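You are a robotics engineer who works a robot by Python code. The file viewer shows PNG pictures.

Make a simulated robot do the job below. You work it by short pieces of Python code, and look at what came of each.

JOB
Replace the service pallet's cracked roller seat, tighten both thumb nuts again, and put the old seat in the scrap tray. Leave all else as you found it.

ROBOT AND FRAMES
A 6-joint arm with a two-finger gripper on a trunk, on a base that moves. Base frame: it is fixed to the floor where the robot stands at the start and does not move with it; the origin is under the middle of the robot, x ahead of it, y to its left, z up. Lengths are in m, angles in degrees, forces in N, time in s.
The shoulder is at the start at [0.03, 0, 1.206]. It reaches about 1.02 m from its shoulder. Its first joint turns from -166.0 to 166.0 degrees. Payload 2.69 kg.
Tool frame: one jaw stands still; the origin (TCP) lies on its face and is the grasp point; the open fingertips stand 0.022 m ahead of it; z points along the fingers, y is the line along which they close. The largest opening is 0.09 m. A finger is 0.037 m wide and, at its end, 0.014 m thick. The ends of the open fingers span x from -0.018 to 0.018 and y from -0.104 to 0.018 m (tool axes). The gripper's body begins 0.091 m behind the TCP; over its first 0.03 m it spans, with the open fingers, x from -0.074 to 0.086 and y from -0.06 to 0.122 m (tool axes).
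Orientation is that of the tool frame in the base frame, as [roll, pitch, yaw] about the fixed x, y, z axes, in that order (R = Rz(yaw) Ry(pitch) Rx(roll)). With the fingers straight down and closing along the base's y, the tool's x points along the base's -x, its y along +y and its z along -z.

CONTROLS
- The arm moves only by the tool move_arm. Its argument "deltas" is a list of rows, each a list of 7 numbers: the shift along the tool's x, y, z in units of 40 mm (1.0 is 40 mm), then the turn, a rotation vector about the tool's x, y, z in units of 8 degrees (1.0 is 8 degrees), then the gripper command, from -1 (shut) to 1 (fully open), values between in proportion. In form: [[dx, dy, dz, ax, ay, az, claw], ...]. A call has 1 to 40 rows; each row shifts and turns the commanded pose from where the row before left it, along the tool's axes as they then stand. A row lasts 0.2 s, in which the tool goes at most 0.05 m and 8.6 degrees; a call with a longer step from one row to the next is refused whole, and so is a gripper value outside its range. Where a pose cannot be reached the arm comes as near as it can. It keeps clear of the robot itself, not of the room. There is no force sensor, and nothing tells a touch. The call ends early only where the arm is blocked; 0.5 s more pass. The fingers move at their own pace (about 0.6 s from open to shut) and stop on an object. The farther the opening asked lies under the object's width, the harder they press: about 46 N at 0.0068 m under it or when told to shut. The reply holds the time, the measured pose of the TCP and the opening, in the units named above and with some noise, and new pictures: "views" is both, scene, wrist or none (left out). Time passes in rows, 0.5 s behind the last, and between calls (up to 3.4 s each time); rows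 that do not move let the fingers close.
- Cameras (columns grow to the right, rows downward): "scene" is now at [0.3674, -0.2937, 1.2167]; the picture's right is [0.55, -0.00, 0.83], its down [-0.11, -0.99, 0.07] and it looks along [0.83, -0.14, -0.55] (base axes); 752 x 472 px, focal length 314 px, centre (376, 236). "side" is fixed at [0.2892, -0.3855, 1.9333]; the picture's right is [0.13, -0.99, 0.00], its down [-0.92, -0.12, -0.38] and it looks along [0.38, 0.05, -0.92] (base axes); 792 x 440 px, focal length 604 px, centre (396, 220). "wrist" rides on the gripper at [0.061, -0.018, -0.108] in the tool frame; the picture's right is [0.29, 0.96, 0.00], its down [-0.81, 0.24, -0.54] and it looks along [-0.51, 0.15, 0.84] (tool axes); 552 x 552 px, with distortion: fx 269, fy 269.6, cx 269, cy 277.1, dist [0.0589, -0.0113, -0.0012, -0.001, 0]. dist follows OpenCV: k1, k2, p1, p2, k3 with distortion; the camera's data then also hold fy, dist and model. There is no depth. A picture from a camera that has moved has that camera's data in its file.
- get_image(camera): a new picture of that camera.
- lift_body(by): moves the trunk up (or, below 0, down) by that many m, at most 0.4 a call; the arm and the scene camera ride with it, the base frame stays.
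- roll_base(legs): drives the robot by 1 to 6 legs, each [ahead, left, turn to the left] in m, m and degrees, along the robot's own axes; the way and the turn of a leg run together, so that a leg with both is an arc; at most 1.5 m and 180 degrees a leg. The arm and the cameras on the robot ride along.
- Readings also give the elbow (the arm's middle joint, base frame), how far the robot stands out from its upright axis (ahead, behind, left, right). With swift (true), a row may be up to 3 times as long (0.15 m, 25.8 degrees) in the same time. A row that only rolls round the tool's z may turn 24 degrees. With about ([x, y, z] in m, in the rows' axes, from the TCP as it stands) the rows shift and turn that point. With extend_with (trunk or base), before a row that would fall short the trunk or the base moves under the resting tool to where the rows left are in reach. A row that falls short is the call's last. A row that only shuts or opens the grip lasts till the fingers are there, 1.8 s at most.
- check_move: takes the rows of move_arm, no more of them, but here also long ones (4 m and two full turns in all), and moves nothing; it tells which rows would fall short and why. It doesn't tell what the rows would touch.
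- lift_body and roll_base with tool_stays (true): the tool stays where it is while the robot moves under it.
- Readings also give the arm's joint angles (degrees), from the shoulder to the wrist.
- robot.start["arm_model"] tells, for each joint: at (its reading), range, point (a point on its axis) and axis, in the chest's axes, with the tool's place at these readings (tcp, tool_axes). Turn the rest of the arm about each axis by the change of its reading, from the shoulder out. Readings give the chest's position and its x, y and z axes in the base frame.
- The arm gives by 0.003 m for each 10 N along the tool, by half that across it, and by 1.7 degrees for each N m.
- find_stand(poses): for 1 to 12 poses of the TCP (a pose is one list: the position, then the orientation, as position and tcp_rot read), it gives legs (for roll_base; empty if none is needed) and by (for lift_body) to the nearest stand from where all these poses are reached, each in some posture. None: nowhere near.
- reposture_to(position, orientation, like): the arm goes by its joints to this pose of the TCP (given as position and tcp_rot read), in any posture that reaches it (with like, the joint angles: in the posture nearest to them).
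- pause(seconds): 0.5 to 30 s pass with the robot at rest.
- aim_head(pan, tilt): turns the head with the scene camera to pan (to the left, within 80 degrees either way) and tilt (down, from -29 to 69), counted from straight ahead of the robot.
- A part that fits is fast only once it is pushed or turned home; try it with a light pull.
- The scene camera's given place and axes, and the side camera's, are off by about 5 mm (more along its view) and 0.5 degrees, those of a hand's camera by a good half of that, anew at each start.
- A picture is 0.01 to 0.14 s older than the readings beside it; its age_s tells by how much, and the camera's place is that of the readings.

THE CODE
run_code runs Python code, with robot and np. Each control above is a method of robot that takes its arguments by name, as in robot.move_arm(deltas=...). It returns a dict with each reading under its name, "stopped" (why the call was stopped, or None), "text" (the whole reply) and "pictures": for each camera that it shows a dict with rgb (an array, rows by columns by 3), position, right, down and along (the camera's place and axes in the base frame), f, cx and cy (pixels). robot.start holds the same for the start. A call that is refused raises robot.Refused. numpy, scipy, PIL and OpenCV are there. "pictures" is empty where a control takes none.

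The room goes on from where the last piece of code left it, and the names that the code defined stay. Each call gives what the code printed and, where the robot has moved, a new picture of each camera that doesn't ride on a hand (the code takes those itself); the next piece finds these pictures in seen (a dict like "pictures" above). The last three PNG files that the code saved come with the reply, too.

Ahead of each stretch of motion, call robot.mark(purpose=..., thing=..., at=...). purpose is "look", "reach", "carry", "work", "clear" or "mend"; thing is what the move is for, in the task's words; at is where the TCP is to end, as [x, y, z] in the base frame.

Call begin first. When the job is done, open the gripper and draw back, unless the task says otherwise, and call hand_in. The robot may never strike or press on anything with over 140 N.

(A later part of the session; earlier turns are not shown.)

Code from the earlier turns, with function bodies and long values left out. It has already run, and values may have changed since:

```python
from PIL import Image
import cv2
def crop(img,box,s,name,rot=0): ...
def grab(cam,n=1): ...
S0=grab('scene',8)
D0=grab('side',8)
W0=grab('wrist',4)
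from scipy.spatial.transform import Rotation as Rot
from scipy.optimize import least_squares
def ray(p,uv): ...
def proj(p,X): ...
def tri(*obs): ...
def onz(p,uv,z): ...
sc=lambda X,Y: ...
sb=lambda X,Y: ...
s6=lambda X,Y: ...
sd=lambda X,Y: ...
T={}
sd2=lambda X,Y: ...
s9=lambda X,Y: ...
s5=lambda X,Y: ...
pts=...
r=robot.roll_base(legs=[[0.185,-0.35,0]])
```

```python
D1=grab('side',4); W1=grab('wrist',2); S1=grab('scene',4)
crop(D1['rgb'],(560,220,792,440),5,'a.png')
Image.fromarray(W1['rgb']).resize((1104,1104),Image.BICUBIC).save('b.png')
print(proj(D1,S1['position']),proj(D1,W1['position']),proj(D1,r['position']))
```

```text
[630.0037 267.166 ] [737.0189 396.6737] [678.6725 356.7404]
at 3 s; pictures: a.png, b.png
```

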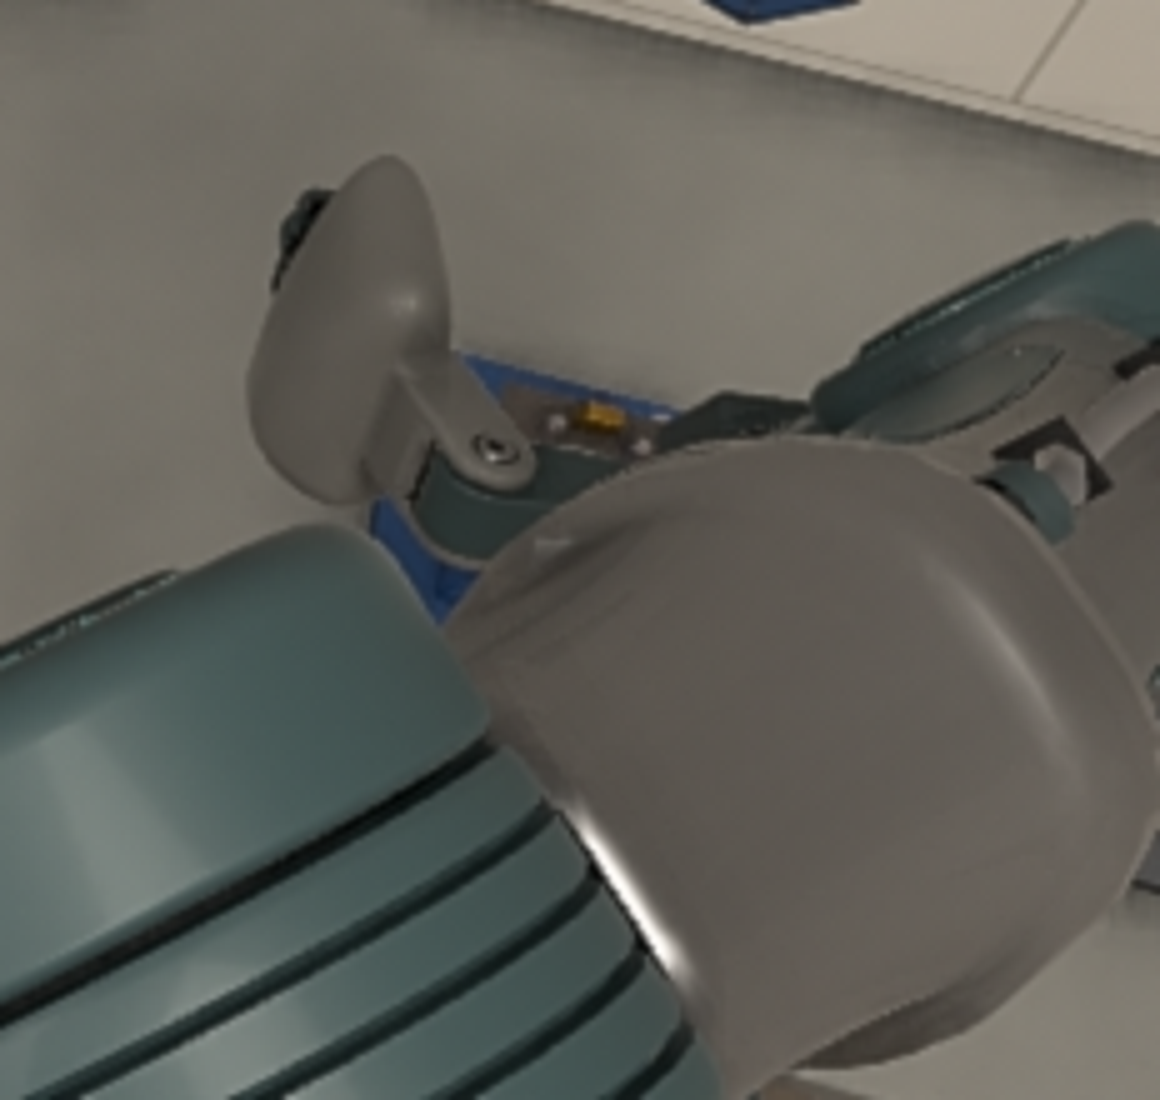

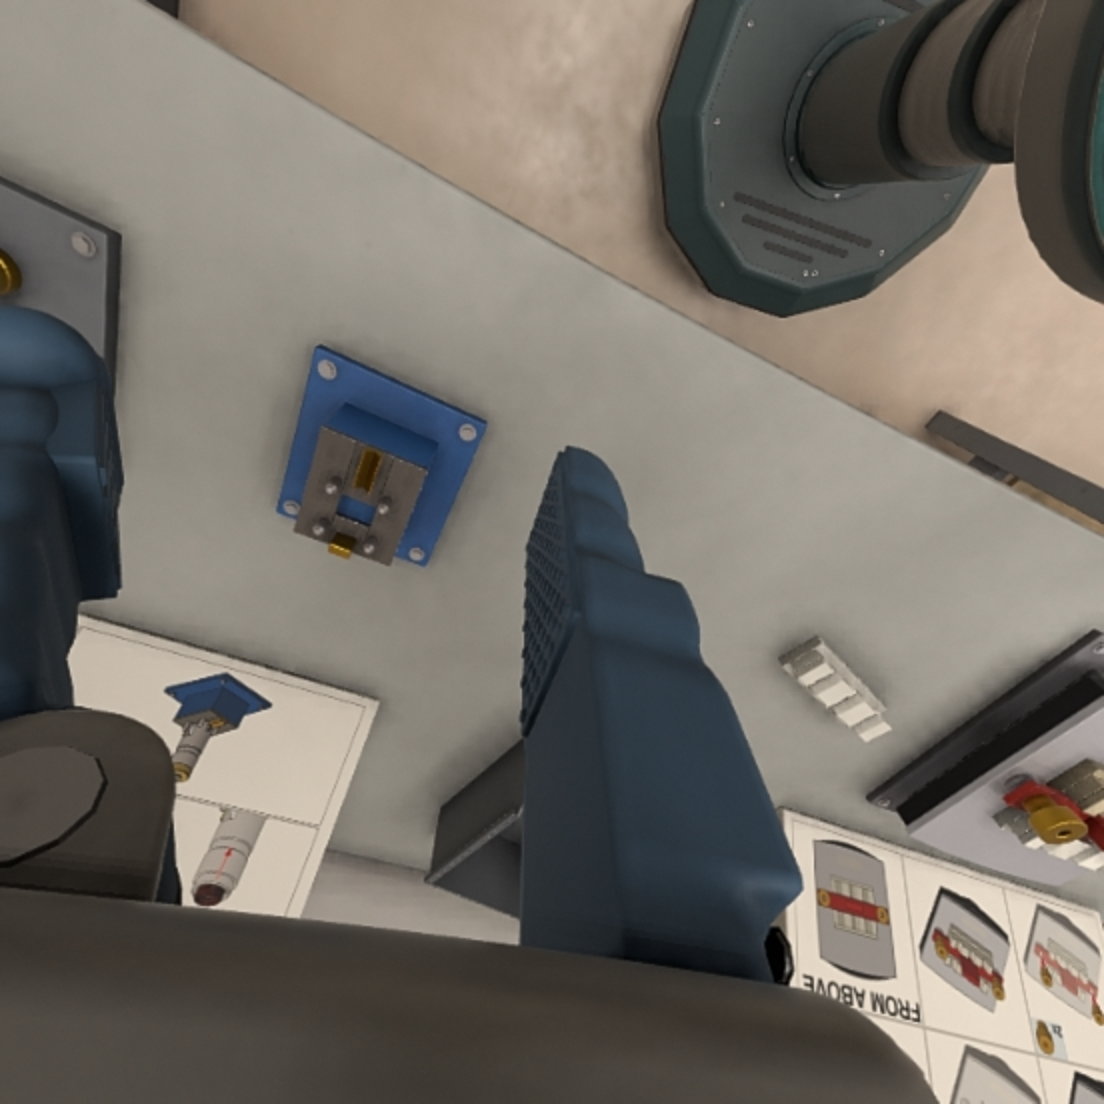

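```python
def Rdown(yaw): return Rot.from_euler('xyz',[180,0,yaw],degrees=True).as_matrix()
def Rof(r): return Rot.from_euler('xyz',r['tcp_rot'],degrees=True).as_matrix()
class St: pass
st=St(); st.p=np.array(r['position'],float); st.R=Rof(r); st.yaw=180.2; st.g=0.09; st.last=r
LOG=[]; PICS=[]
def cl(g): return float(np.clip(g/0.045-1,-1,1))
def rows_for(seq,about=None):
    # seq: list of (p,R,g) TCP poses
    rows=[];p,R=st.p,st.R; a=np.zeros(3) if about is None else np.array(about)
    for q,Q,g in seq:
        d=R.T@((q+Q@a)-(p+R@a)); w=Rot.from_matrix(R.T@Q).as_rotvec(degrees=True)
        w[np.abs(w)<1e-7]=0
        rows.append([float(x) for x in (*(d/0.04),*(w/8),cl(g))]); p,R=q,Q
    return rows
def show(r):
    e=np.array(r['position'])-st.p; w=Rot.from_matrix(Rof(r)@st.R.T).as_rotvec(degrees=True)
    print('t',r['time_s'],'pos',r['position'],'rot',r['tcp_rot'],'gap',r['finger_gap'],'j7',r['joint angles'][-1],'err mm',(e*1000).round(1),'deg',w.round(2),'STOP' if r['stopped'] else '',r['stopped'] or '')
def run(seq,yaw,about=None,views='none'):
    rows=rows_for(seq,about); kw={} if about is None else {'about':[float(x) for x in about]}
    r=robot.move_arm(deltas=rows,views=views,**kw)
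    st.p,st.R,st.g=np.array(seq[-1][0]),seq[-1][1],seq[-1][2]; st.yaw=yaw; st.last=r
    LOG.append((st.p.copy(),st.R.copy(),st.g,{k:v for k,v in r.items() if k!='pictures'})); show(r)
    if r['stopped'] or 'short' in r['text']: print(r['text'])
    return r
def ease(n):
    if n<=2: return np.arange(1,n+1)/n
    v=np.ones(n); v[0]=v[-1]=0.5
    if n>=6: v[0]=v[-1]=0.35; v[1]=v[-2]=0.75
    return np.cumsum(v)/v.sum()
def seg(p0,y0,g0,p1,y1,g1,v=0.035,w=8.0,n=None):
    p0=np.array(p0,float);p1=np.array(p1,float)
    if n is None:
        n=1
        while True:
            m=np.diff(np.r_[0,ease(n)]).max()
            if m*np.linalg.norm(p1-p0)<=v and m*abs(y1-y0)<=w: break
            n+=1
    return [(p0+(p1-p0)*s,Rdown(y0+(y1-y0)*s),g0+(g1-g0)*s) for s in ease(n)]
def go(p,yaw=None,g=None,**k):
    yaw=st.yaw if yaw is None else yaw; g=st.g if g is None else g
    return run(seg(st.p,st.yaw,st.g,p,yaw,g,**k),yaw)
def snap(name=None,cam='wrist',n=2):
    p=grab(cam,n); p['r']={k:v for k,v in st.last.items() if k!='pictures'}; p['cmd']=(st.p.copy(),st.R.copy()); p['cam']=cam; PICS.append(p)
    if name:
        im=Image.fromarray(p['rgb']); im.resize((im.width*2,im.height*2),Image.BICUBIC).save(name)
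    return p
robot.mark(purpose='reach',thing='right thumb nut',at=[0.672,-0.317,1.007])
r=go([0.615,-0.46,1.085],125,0.07)
print(r['text'])
WA=snap('a.png'); SA=snap(None,'scene')
print({a:b for a,b in SA.items() if a not in('rgb','r','cmd')})
```

```text
t 6.6 pos [0.6134, -0.4606, 1.085] rot [179.8, 0.1, 124.7] gap 0.07 j7 39.4 err mm [-1.6 -0.6  0. ] deg [ 0.03 -0.22 -0.3 ]  
time_s: 6.6
position: [0.6134, -0.4606, 1.085]
tcp_rot: [179.8, 0.1, 124.7]
finger_gap: 0.07
joint angles: [15.8, 14.2, 0.0, 126.5, 0.2, 39.0, 39.4]
elbow: [0.3513, -0.3893, 1.5897]
joints allow a turn about the tool's z of: [130.0, -210.0]
trunk travel left (down, up): [-0.275, 0.265]
robot x, y, heading: [0.19, -0.3544, -0.0]
stands out: [0.577, 0.27, 0.27, 0.27]
chest position: [0.1901, -0.3513, 1.2066]
chest axes: [[1.0, 0.0032, -0.0021], [-0.0032, 1.0, 0.0005], [0.0021, -0.0005, 1.0]]
head pan, tilt: [-56.5, 7.9]
{'position': array([ 0.742 , -0.4675,  1.1963]), 'right': array([ 0.3118, -0.4537,  0.8348]), 'down': array([-0.8786, -0.4722,  0.0715]), 'along': array([ 0.3617, -0.7557, -0.5459]), 'f': 314.3, 'cx': 376.0, 'cy': 236.0, 'age_s': 0.03, 'cam': 'scene'}
at 7 s; pictures: scene, side, a.png
```

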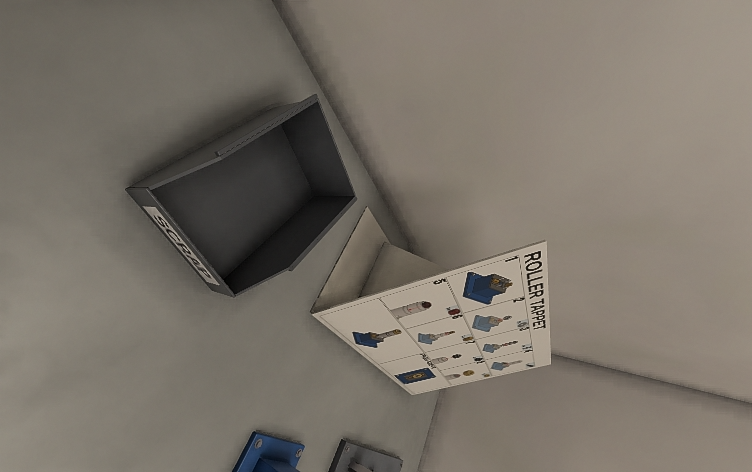

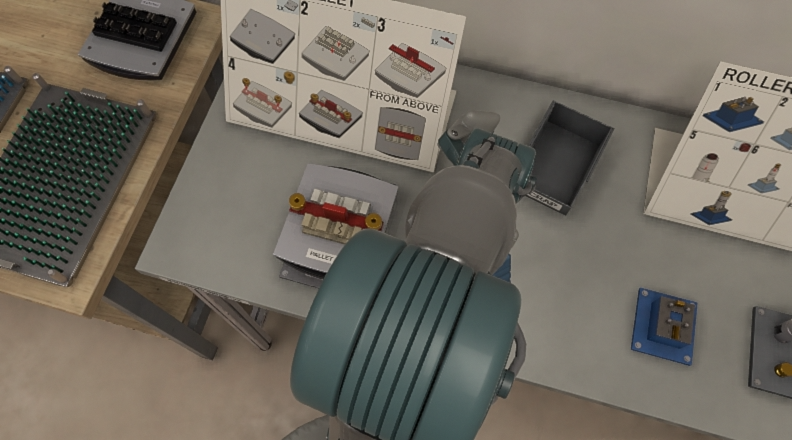

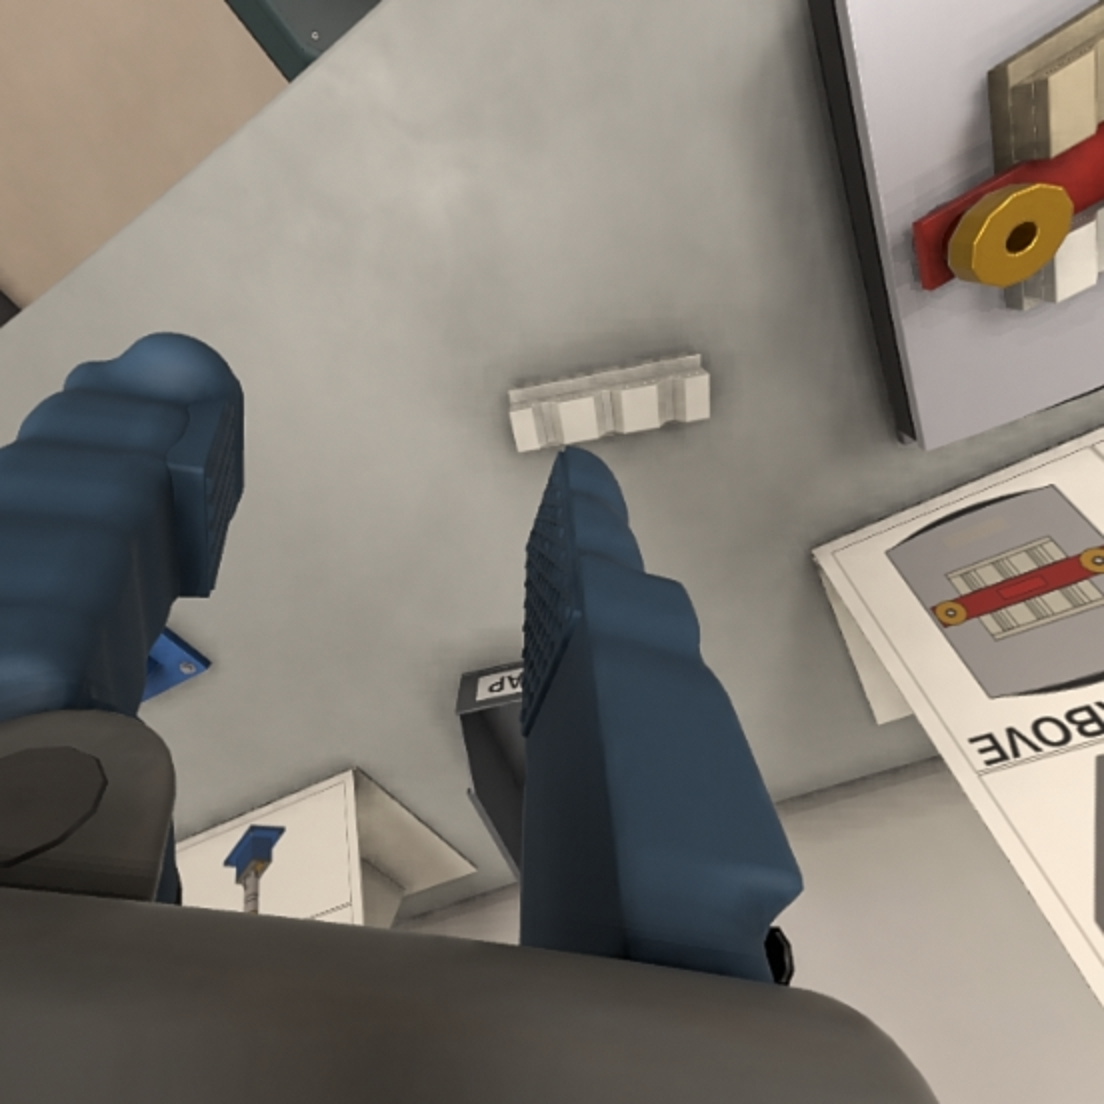

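```python
r=go([0.665,-0.335,1.06],70,0.042)
WB=snap('a.png')
```

```text
t 8.9 pos [0.6638, -0.3326, 1.0621] rot [-179.9, 0.2, 70.1] gap 0.0422 j7 112.4 err mm [-1.2  2.4  2.1] deg [-0.15  0.16  0.1 ]
at 9 s; pictures: scene, side, a.png
```

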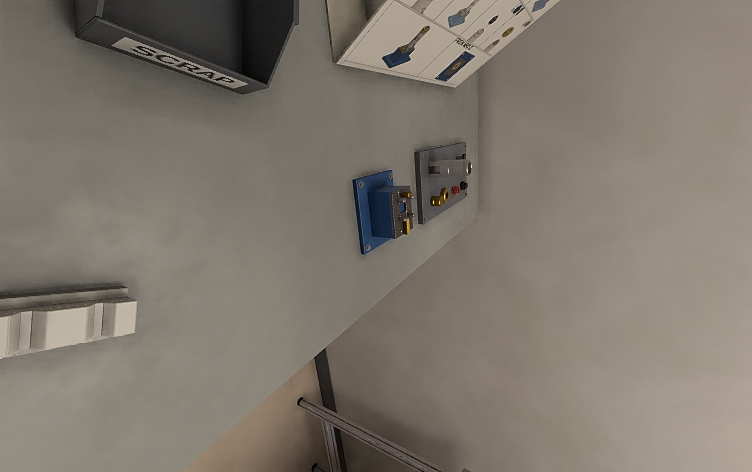

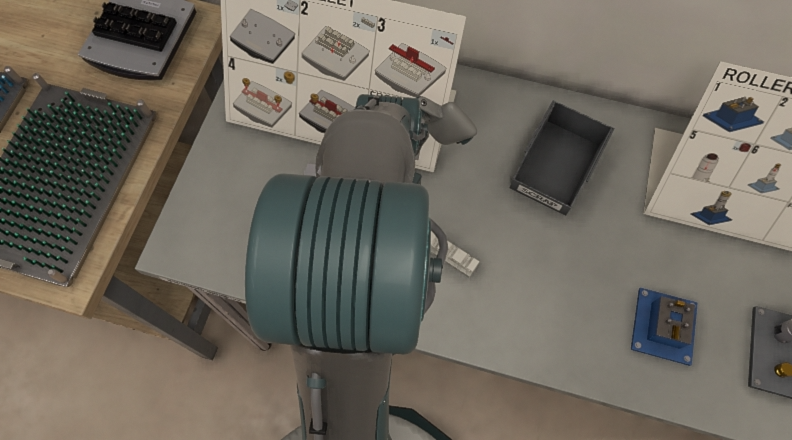

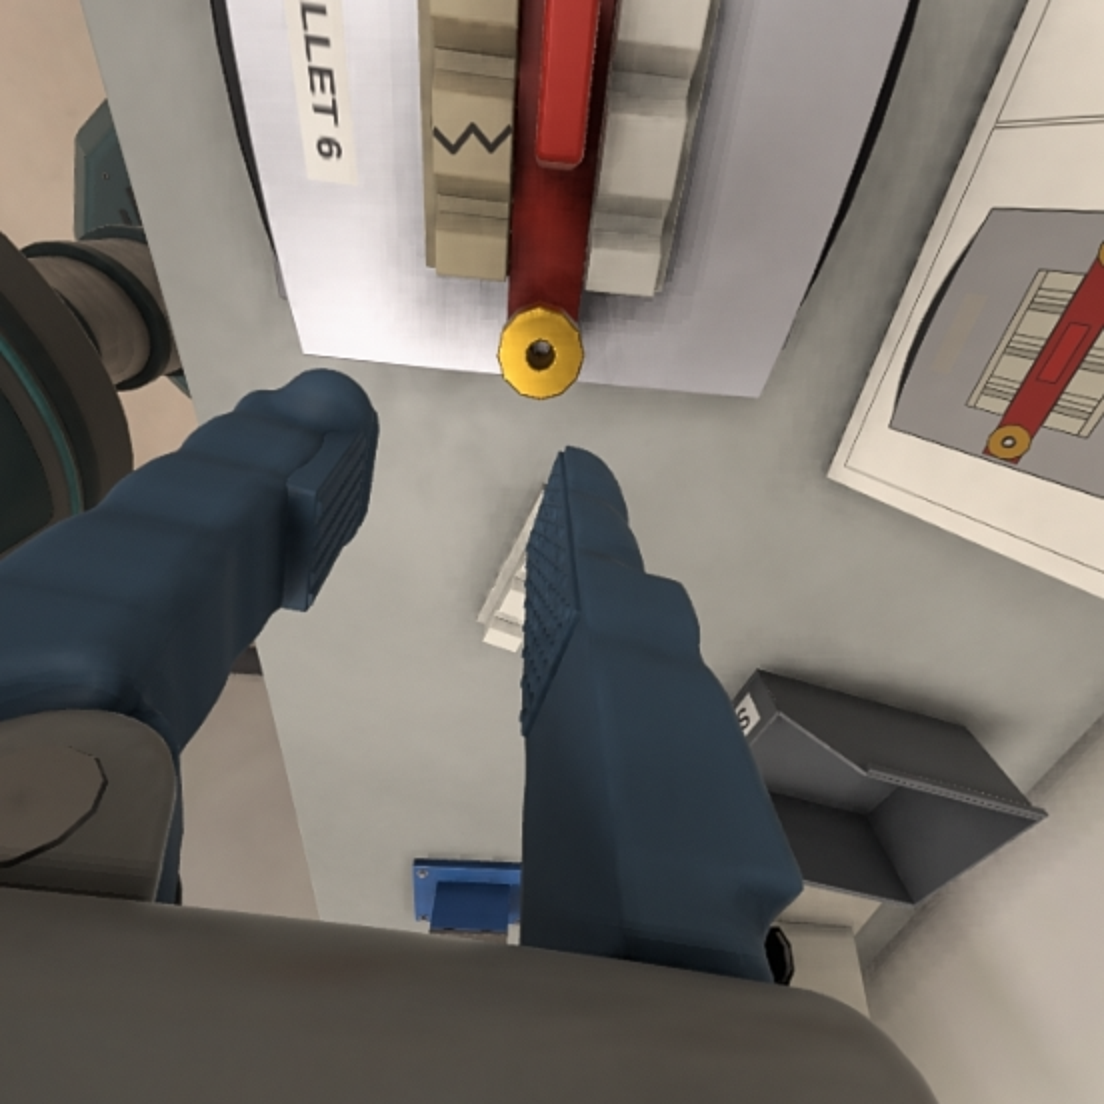

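```python
def zoom(p,box,s,name,grid=10,gain=1.0,marks=None):
    from PIL import ImageDraw
    a=np.clip(p['rgb'].astype(float)*gain,0,255).astype(np.uint8)
    im=Image.fromarray(a).crop(box); im=im.resize((int(im.width*s),int(im.height*s)),Image.BICUBIC)
    d=ImageDraw.Draw(im)
    if grid:
        for u in range(-(-box[0]//grid)*grid,box[2],grid):
            X=(u+.5-box[0])*s; d.line([(X,0),(X,8)],fill=(0,255,255)); d.text((X+2,8),str(u),fill=(0,255,255))
        for v in range(-(-box[1]//grid)*grid,box[3],grid):
            Y=(v+.5-box[1])*s; d.line([(0,Y),(8,Y)],fill=(0,255,255)); d.text((10,Y-5),str(v),fill=(0,255,255))
    if marks is not None:
        for u,v in np.atleast_2d(marks):
            X,Y=(u+.5-box[0])*s,(v+.5-box[1])*s; d.ellipse([X-1.5,Y-1.5,X+1.5,Y+1.5],fill=(0,255,0))
    im.save(name)
def zz(box,s): return lambda X,Y:(box[0]+X/s-.5,box[1]+Y/s-.5)
zoom(WB,(200,50,350,210),7,'a.png')
zoom(WA,(440,20,552,170),7,'b.png')
zoom(WB,(110,170,330,380),5,'c.png',gain=2)
for p in (WA,WB):
    R=Rof(p['r']); print(R.T@(p['position']-p['r']['position']),R.T@p['right'],R.T@p['down'],R.T@p['along'], p['r']['chest position'],p['r']['chest axes'])
```

```text
[ 0.0631 -0.0177 -0.1086] [ 0.2915  0.9566 -0.001 ] [-0.8075  0.2455 -0.5363] [-0.5128  0.1571  0.844 ] [0.1901, -0.3513, 1.2066] [[1.0, 0.0032, -0.0021], [-0.0032, 1.0, 0.0005], [0.0021, -0.0005, 1.0]]
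[ 0.0611 -0.0175 -0.1085] [0.2848 0.9585 0.0021] [-0.8102  0.2419 -0.5339] [-0.5123  0.1504  0.8455] [0.1921, -0.3503, 1.2062] [[1.0, 0.0032, -0.0025], [-0.0032, 1.0, 0.0], [0.0025, 0.0001, 1.0]]
at 9 s; pictures: a.png, b.png, c.png
```

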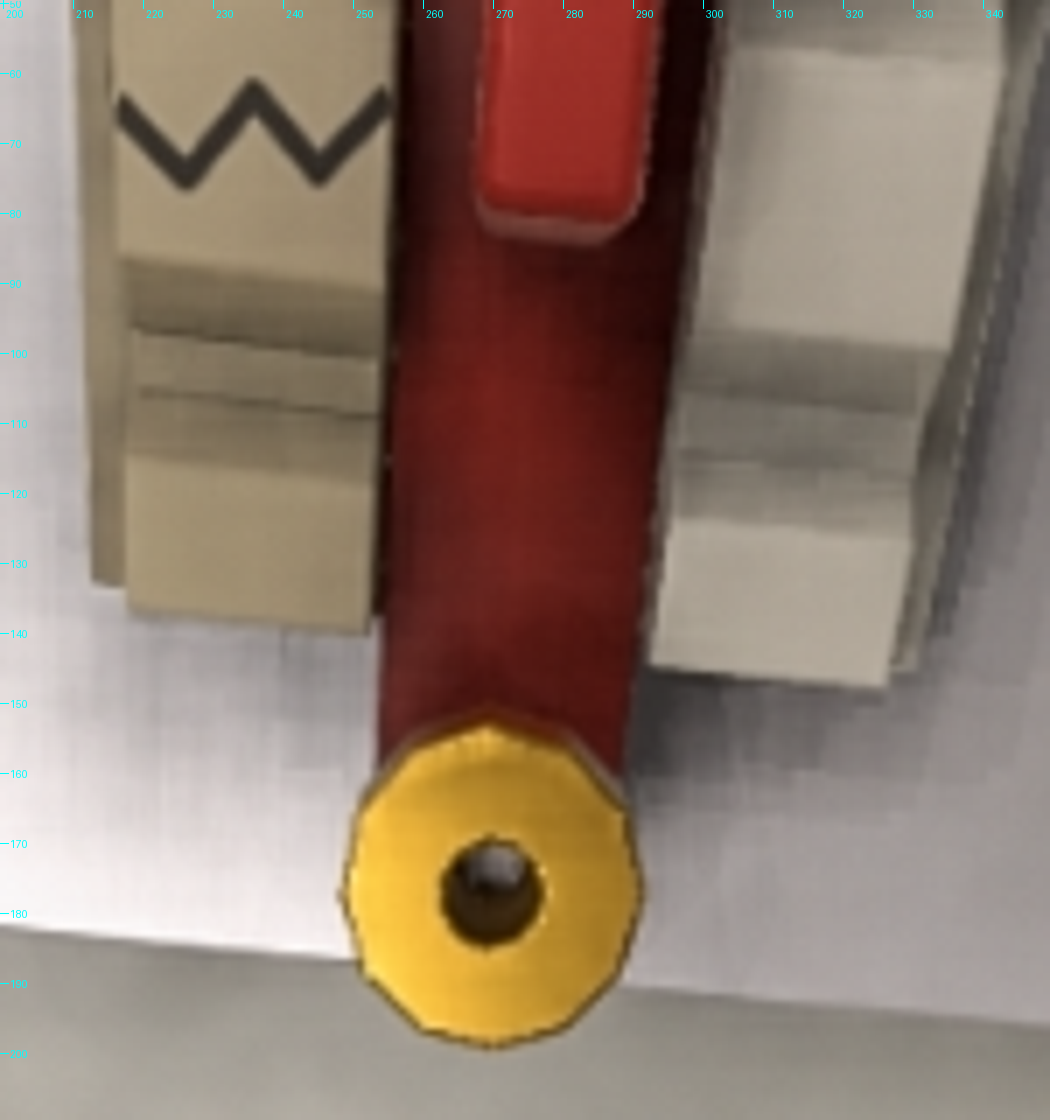

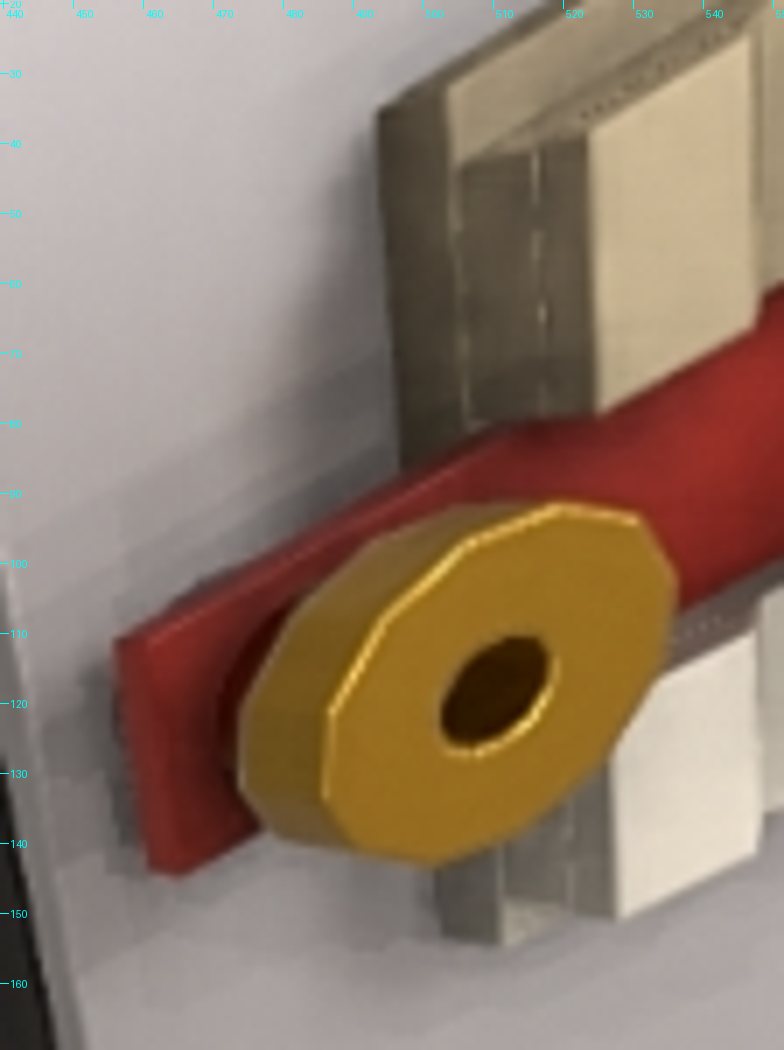

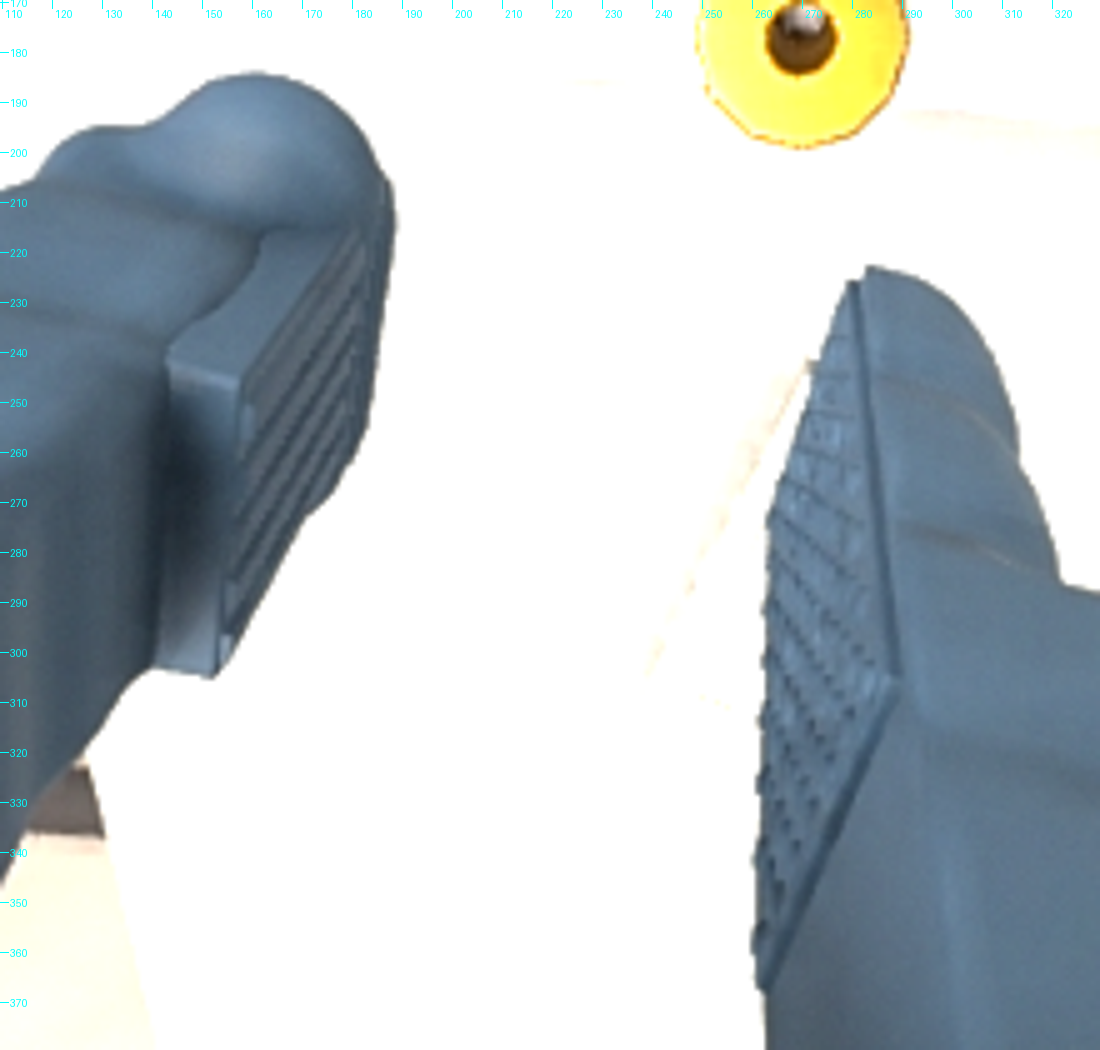

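```python
def CR(p):
    M=np.stack([p['right'],p['down'],p['along']],1); u,_,vt=np.linalg.svd(M); return u@vt
SB=snap(None,'scene')
for w,s in ((W0,S0),(W1,S1),(WA,SA),(WB,SB)):
    print(CR(w).T@(s['position']-w['position']), Rot.from_matrix(CR(w).T@CR(s)).as_rotvec(degrees=True))
for p in (WA,WB):
    q,R=p['cmd']; print(R.T@(p['position']-q),Rot.from_matrix(R.T@CR(p)).as_rotvec(degrees=True))
for p,rr in ((W0,robot.start),(W1,LOG and {'position':[0.4783,-0.7465,1.1072],'tcp_rot':[180,-0.1,-179.8]}),(WA,WA['r']),(WB,WB['r'])):
    R=Rof(rr); print('meas',R.T@(p['position']-rr['position']),Rot.from_matrix(R.T@CR(p)).as_rotvec(degrees=True))
print(grab('wrist')['position'],grab('wrist')['position'])
za=zz((200,50,350,210),7); zb=zz((440,20,552,170),7)
for nm,a,b in [('nut',za(492,892),zb(499,695)),('old nr top',za(128,611),zb(591,129)),('old fr top',za(371,633),zb(599,413)),('far fr top',za(886,686),zb(617,918))]:
    print(nm,tri((WB,a),(WA,b)))
```

```text
[0.0751 0.1454 0.0894] [-34.5421   2.8    101.2961]
[0.0736 0.1447 0.0889] [-34.6487   2.8611 101.2994]
[0.0733 0.1454 0.0898] [-34.5911   2.8189 101.3298]
[0.0743 0.1445 0.0895] [-34.5183   2.999  101.3085]
[ 0.0638 -0.0194 -0.1084] [-28.1027 -20.6484  71.3131]
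[ 0.0633 -0.0194 -0.1104] [-27.6597 -20.9559  71.1949]
meas [ 0.0618 -0.0189 -0.1066] [-27.911  -20.7626  71.12  ]
meas [ 0.0621 -0.0174 -0.1067] [-27.9628 -20.4863  71.198 ]
meas [ 0.0631 -0.0177 -0.1086] [-27.906  -20.5995  70.9971]
meas [ 0.0611 -0.0175 -0.1085] [-27.6046 -20.7538  71.3553]
[ 0.6684 -0.2689  1.1704] [ 0.6684 -0.2689  1.1704]
nut (array([ 0.6659, -0.3073,  0.9928]), array([0.0001, 0.0001]))
old nr top (array([ 0.6342, -0.2848,  0.9787]), array([0.0003, 0.0003]))
old fr top (array([ 0.6558, -0.2878,  0.9781]), array([0.0002, 0.0002]))
far fr top (array([ 0.7024, -0.2948,  0.978 ]), array([0.0003, 0.0003]))
at 9 s; pictures: none, as the robot has not moved
```

```python
TC=np.array([0.0618,-0.0180,-0.1078]); RC=Rot.from_rotvec([-27.85,-20.65,71.17],degrees=True).as_matrix()
def toolcam(p=None):
    q={k:W0[k] for k in('f','fy','cx','cy','dist')}; q.update(position=TC,right=RC[:,0],down=RC[:,1],along=RC[:,2]); return q
WT=toolcam()
def onpl(p,uv,n,d0):
    o,d=ray(p,uv); n=np.array(n,float); return o+d*(d0-o@n)/(d@n)
def pair(a,b):
    # two points differing only in x (+w,-w)
    f=lambda v: np.r_[proj(WT,[v[0],v[1],v[2]])-a,proj(WT,[-v[0],v[1],v[2]])-b]
    s=least_squares(f,[0.015,-0.02,0]); return s.x,s.fun
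print('fixed tip',pair((280,226),(263.5,272)),'fixed back',pair((288,305),(262,367)))
print('mov42 back',pair((157.5,245),(152.5,305)),'tip',pair((187,207),(183,255)),'mid',pair((180,215),(176,268)))
print('mov70 back',pair((104,233),(105,297.5)),'tip',pair((120,195),(121.5,243)))
print('mov90 back',pair((53,235),(59.5,298)),'tip',pair((51.5,180),(61,243)))
for uv in [(343,890),(643,895),(490,725),(488,1045)]: print(onz(WB,za(*uv),0.9928))
X=onz(WA,zb(325,795),0.9928); print(X)
for h in (0.008,0.01,0.012): print(h,proj(WA,X-[0,0,h]),zb(240,790))
zoom(WA,(0,150,150,320),6,'a.png',gain=2); zoom(W0,(0,140,150,320),6,'b.png',gain=2)
```

```text
fixed tip (array([0.0143, 0.002 , 0.0212]), array([-0.3767, -0.1277,  0.418 ,  0.1421])) fixed back (array([ 0.0146,  0.0024, -0.0432]), array([ 0.1964,  0.0842, -0.2313, -0.0986]))
mov42 back (array([ 0.0132, -0.042 , -0.0255]), array([ 0.2103,  0.018 , -0.2414, -0.0232])) tip (array([ 0.0128, -0.042 ,  0.0151]), array([ 1.2402,  0.168 , -1.3729, -0.1954])) mid (array([ 0.0134, -0.042 ,  0.0029]), array([ 1.2997,  0.1617, -1.457 , -0.1929]))
mov70 back (array([ 0.0132, -0.058 , -0.0268]), array([-0.3393,  0.0115,  0.3927, -0.0077])) tip (array([ 0.0117, -0.0687,  0.0098]), array([ 0.7097, -0.0033, -0.7842, -0.0036]))
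mov90 back (array([ 0.0118, -0.0688, -0.0329]), array([-0.9524,  0.1369,  1.0987, -0.1413])) tip (array([ 0.0136, -0.0889,  0.0009]), array([ 0.5155, -0.0717, -0.586 ,  0.074 ]))
[ 0.6525 -0.3064  0.9928]
[ 0.6793 -0.3083  0.9928]
[ 0.6664 -0.2938  0.9928]
[ 0.6647 -0.3208  0.9928]
[ 0.6646 -0.321   0.9928]
0.008 [477.7369 131.9836] (473.7857142857143, 132.35714285714286)
0.01 [475.79   131.7255] (473.7857142857143, 132.35714285714286)
0.012 [473.8792 131.4719] (473.7857142857143, 132.35714285714286)
at 9 s; pictures: a.png, b.png
```

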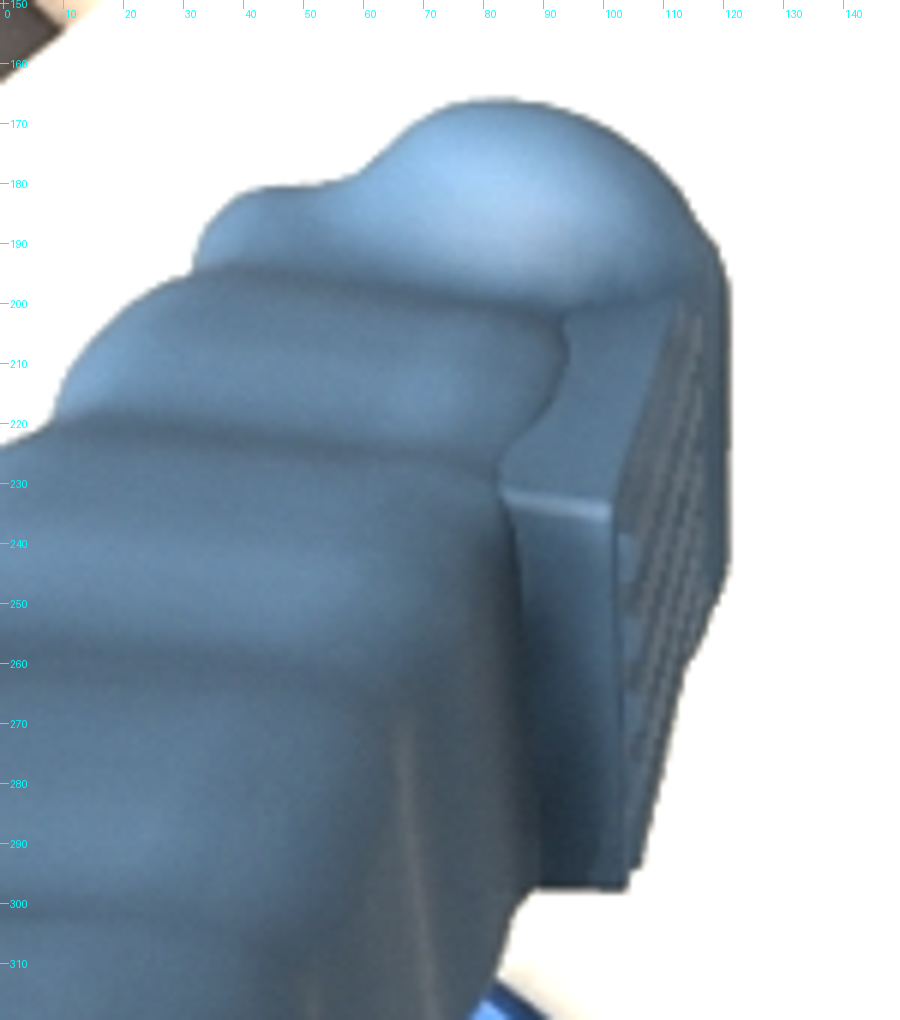

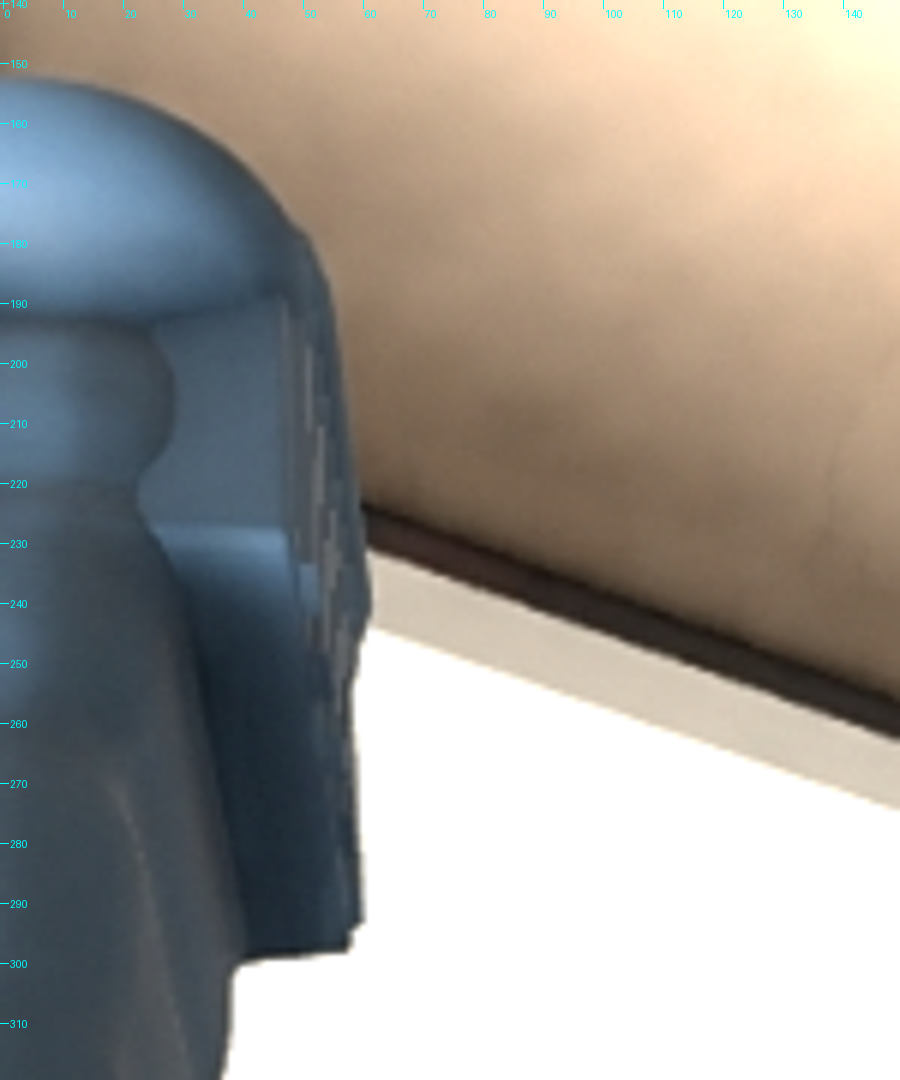

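```python
NR=np.array([0.6659,-0.3073,0.9928])
def ty(yaw): return Rdown(yaw)[:,1]
def tx(yaw): return Rdown(yaw)[:,0]
p=NR+0.018*ty(22); p[2]=1.030
r=go(p,22,0.036); print(r['text'])
WC=snap('a.png')
zoom(WC,(160,170,330,320),7,'b.png',gain=1.3,marks=proj(WC,NR))
```

```text
t 10.9 pos [0.67, -0.3218, 1.0327] rot [-180.0, -0.1, 21.8] gap 0.0369 j7 161.8 err mm [-2.6  2.2  2.7] deg [ 0.04 -0.09 -0.2 ]  
time_s: 10.9
position: [0.67, -0.3218, 1.0327]
tcp_rot: [-180.0, -0.1, 21.8]
finger_gap: 0.0369
joint angles: [-3.5, 24.6, 0.0, 121.1, 0.0, 34.0, 161.8]
elbow: [0.4246, -0.3378, 1.5595]
joints allow a turn about the tool's z of: [10.0, -330.0]
trunk travel left (down, up): [-0.275, 0.265]
robot x, y, heading: [0.19, -0.3544, -0.0]
stands out: [0.556, 0.27, 0.27, 0.27]
chest position: [0.1924, -0.3502, 1.2062]
chest axes: [[1.0, 0.0032, -0.0027], [-0.0032, 1.0, -0.0002], [0.0027, 0.0002, 1.0]]
head pan, tilt: [-56.5, 7.9]
at 11 s; pictures: scene, side, a.png, b.png
```

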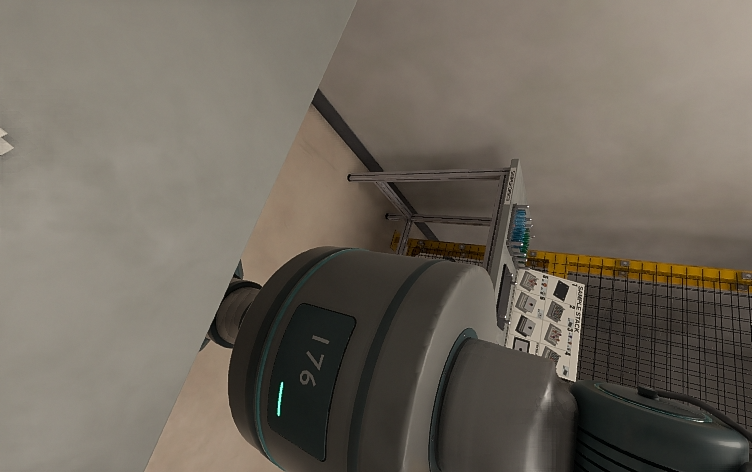

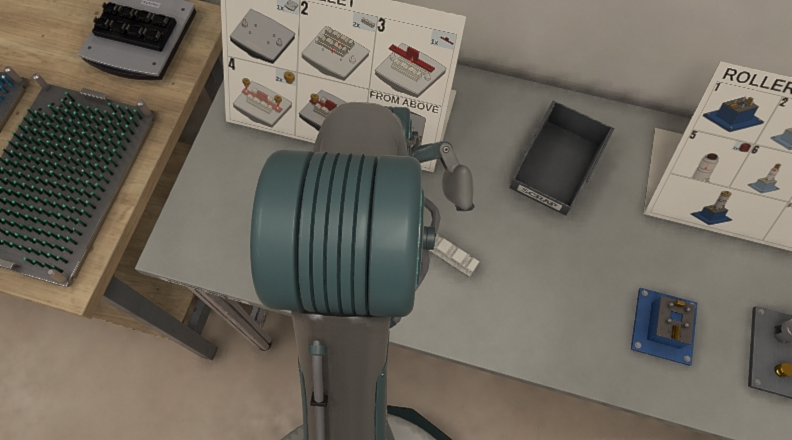

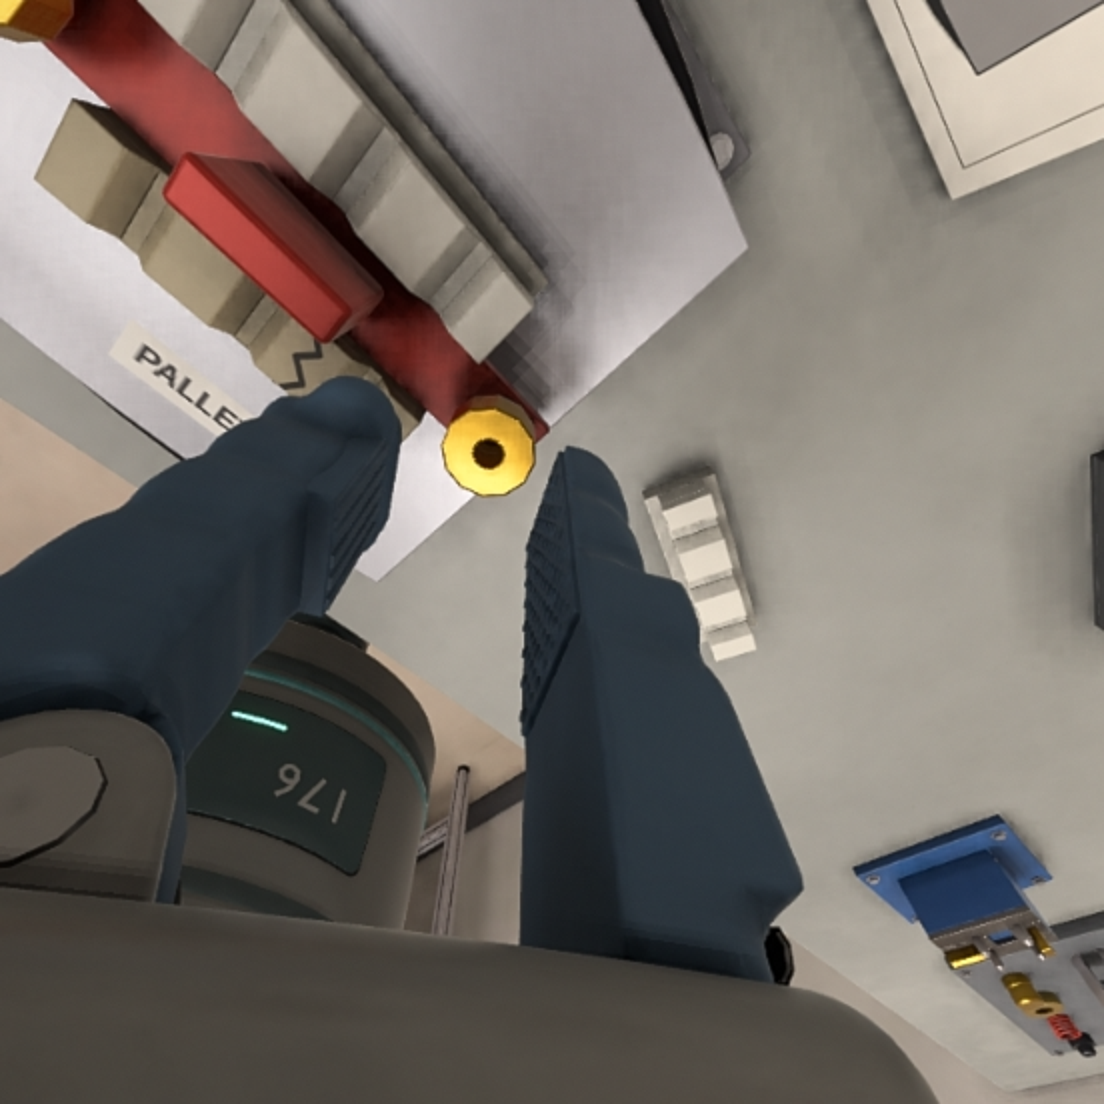

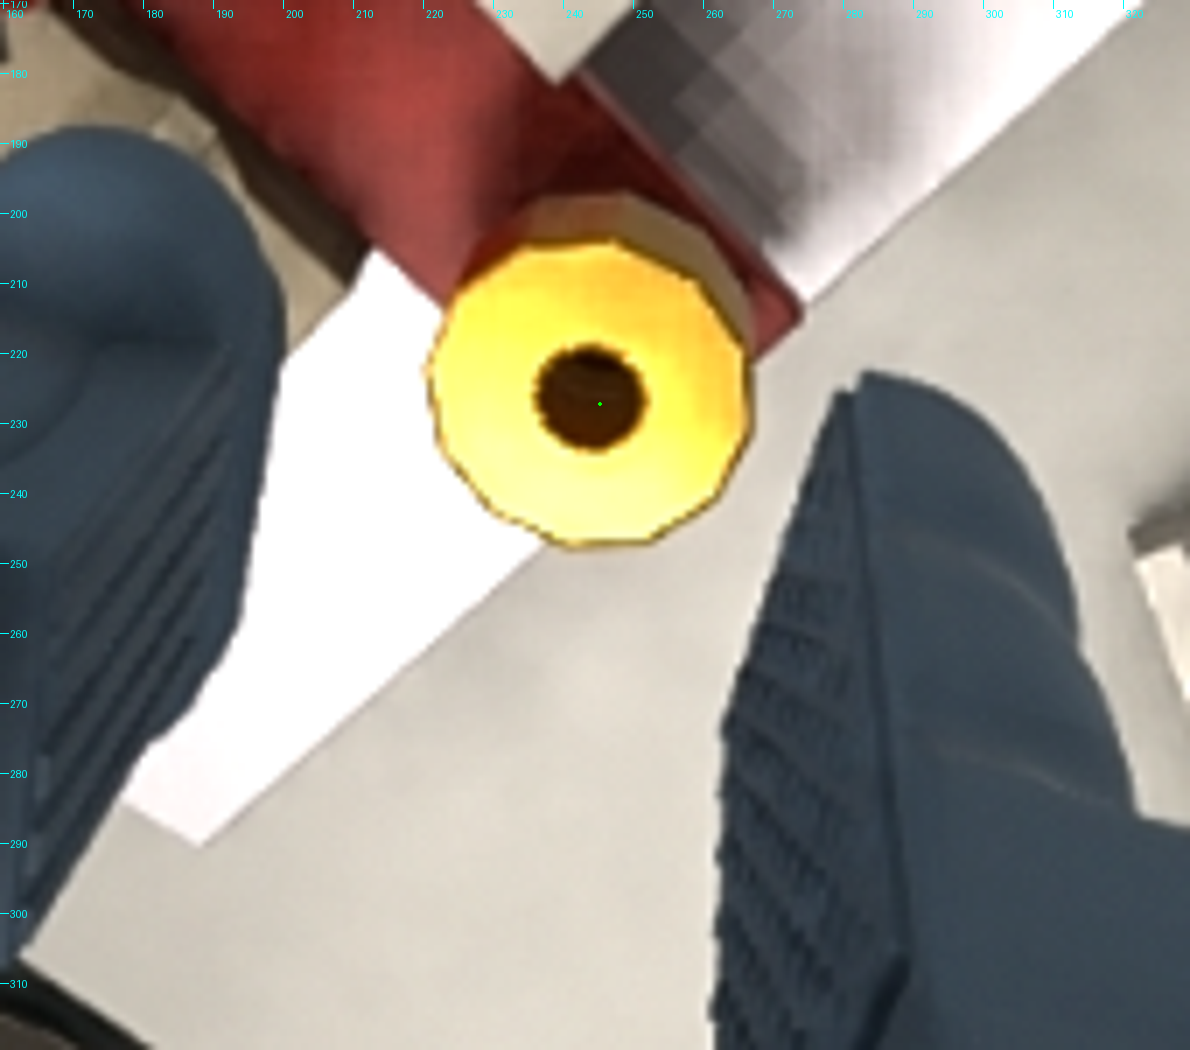

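```python
from PIL import ImageDraw
SC=snap(None,'scene')
V={'W0':W0,'W1':W1,'WA':WA,'WB':WB,'WC':WC}
W0['r']={k:v for k,v in robot.start.items() if k!='pictures'}; W1['r']={'position':[0.4783,-0.7465,1.1072],'tcp_rot':[180,-0.1,-179.8]}
W0['S'],W1['S'],WA['S'],WB['S'],WC['S']=S0,S1,SA,SB,SC
h=lambda X,Y:(X/2-.5,Y/2-.5)
def refine(p,uv,w=3):
    g=cv2.cvtColor(p['rgb'],cv2.COLOR_RGB2GRAY).astype(np.float32)
    c=cv2.cornerSubPix(g,np.array([[uv]],np.float32),(w,w),(-1,-1),(3,40,0.01))[0,0]
    return tuple(map(float,c))
def montage(items,name,half=10,s=9,cols=6):
    n=len(items); S=(2*half+1)*s; im=Image.new('RGB',(cols*S,-(-n//cols)*S)); d=ImageDraw.Draw(im)
    for i,(lab,p,uv) in enumerate(items):
        u0,v0=int(round(uv[0]))-half,int(round(uv[1]))-half
        a=np.array(Image.fromarray(p['rgb']).crop((u0,v0,u0+2*half+1,v0+2*half+1))).astype(float)
        lo,hi=np.percentile(a,1),np.percentile(a,99); a=np.clip((a-lo)/(hi-lo+1e-6)*235+10,0,255).astype(np.uint8)
        X0,Y0=i%cols*S,i//cols*S
        im.paste(Image.fromarray(a).resize((S-2,S-2),Image.BICUBIC),(X0,Y0))
        X,Y=X0+(uv[0]+.5-u0)*(S-2)/(2*half+1),Y0+(uv[1]+.5-v0)*(S-2)/(2*half+1)
        d.ellipse([X-2,Y-2,X+2,Y+2],fill=(0,255,0)); d.text((X0+2,Y0+2),lab,fill=(255,0,255))
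    im.save(name)
OBS={}
def ob(pt,v,uv,ref=True):
    OBS[(pt,v)]=refine(V[v],uv) if ref else uv
ob('nutR','WA',zb(499,695),0);ob('nutR','WB',za(492,892),0);ob('nutR','WC',zz((160,170,330,320),7)(591,398),0);ob('nutR','W0',h(509,886),0);ob('nutR','W1',h(1066,831),0)
ob('pl_fr','WA',h(925,447));ob('pl_fr','WB',h(759,397));ob('pl_fr','WC',h(747,247));ob('pl_fr','W1',h(910,833));ob('pl_fr','W0',h(455,880))
ob('pl_nr','WB',h(302,353));ob('pl_nr','WC',h(376,581))
ob('card','WA',h(812,551));ob('card','WB',h(828,477));ob('card','WC',h(953,199));ob('card','W1',h(781,809));ob('card','W0',h(390,853))
ob('far_fr','WA',zb(617,918));ob('far_fr','WB',za(886,686));ob('far_fr','WC',h(534,303))
ob('far_nr','WB',za(647,664));ob('far_nr','WC',h(479,363))
ob('old_nr','WA',zb(591,129));ob('old_nr','WB',za(128,611))
ob('old_fr','WA',zb(599,413));ob('old_fr','WB',za(371,633))
ob('new_fr','WA',h(518,452));ob('new_fr','WC',h(757,650));ob('new_fr','W0',h(299,751));ob('new_fr','W1',h(779,659))
ob('new_nr','WA',h(511,412));ob('new_nr','WC',h(716,661));ob('new_nr','WB',h(484,641));ob('new_nr','W1',h(803,644))
ob('new_fl','WA',h(710,416));ob('new_fl','WC',h(711,492));ob('new_fl','W0',h(398,801));ob('new_fl','W1',h(868,741))
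ob('bolt1','WA',h(187,667),0);ob('bolt1','WC',h(873,880),0);ob('bolt1','W1',h(417,554),0);ob('bolt1','WB',h(422,874),0)
montage([(a+' '+b,V[b],uv) for (a,b),uv in OBS.items()],'a.png',cols=7)
```

```text
at 11 s; pictures: a.png
```

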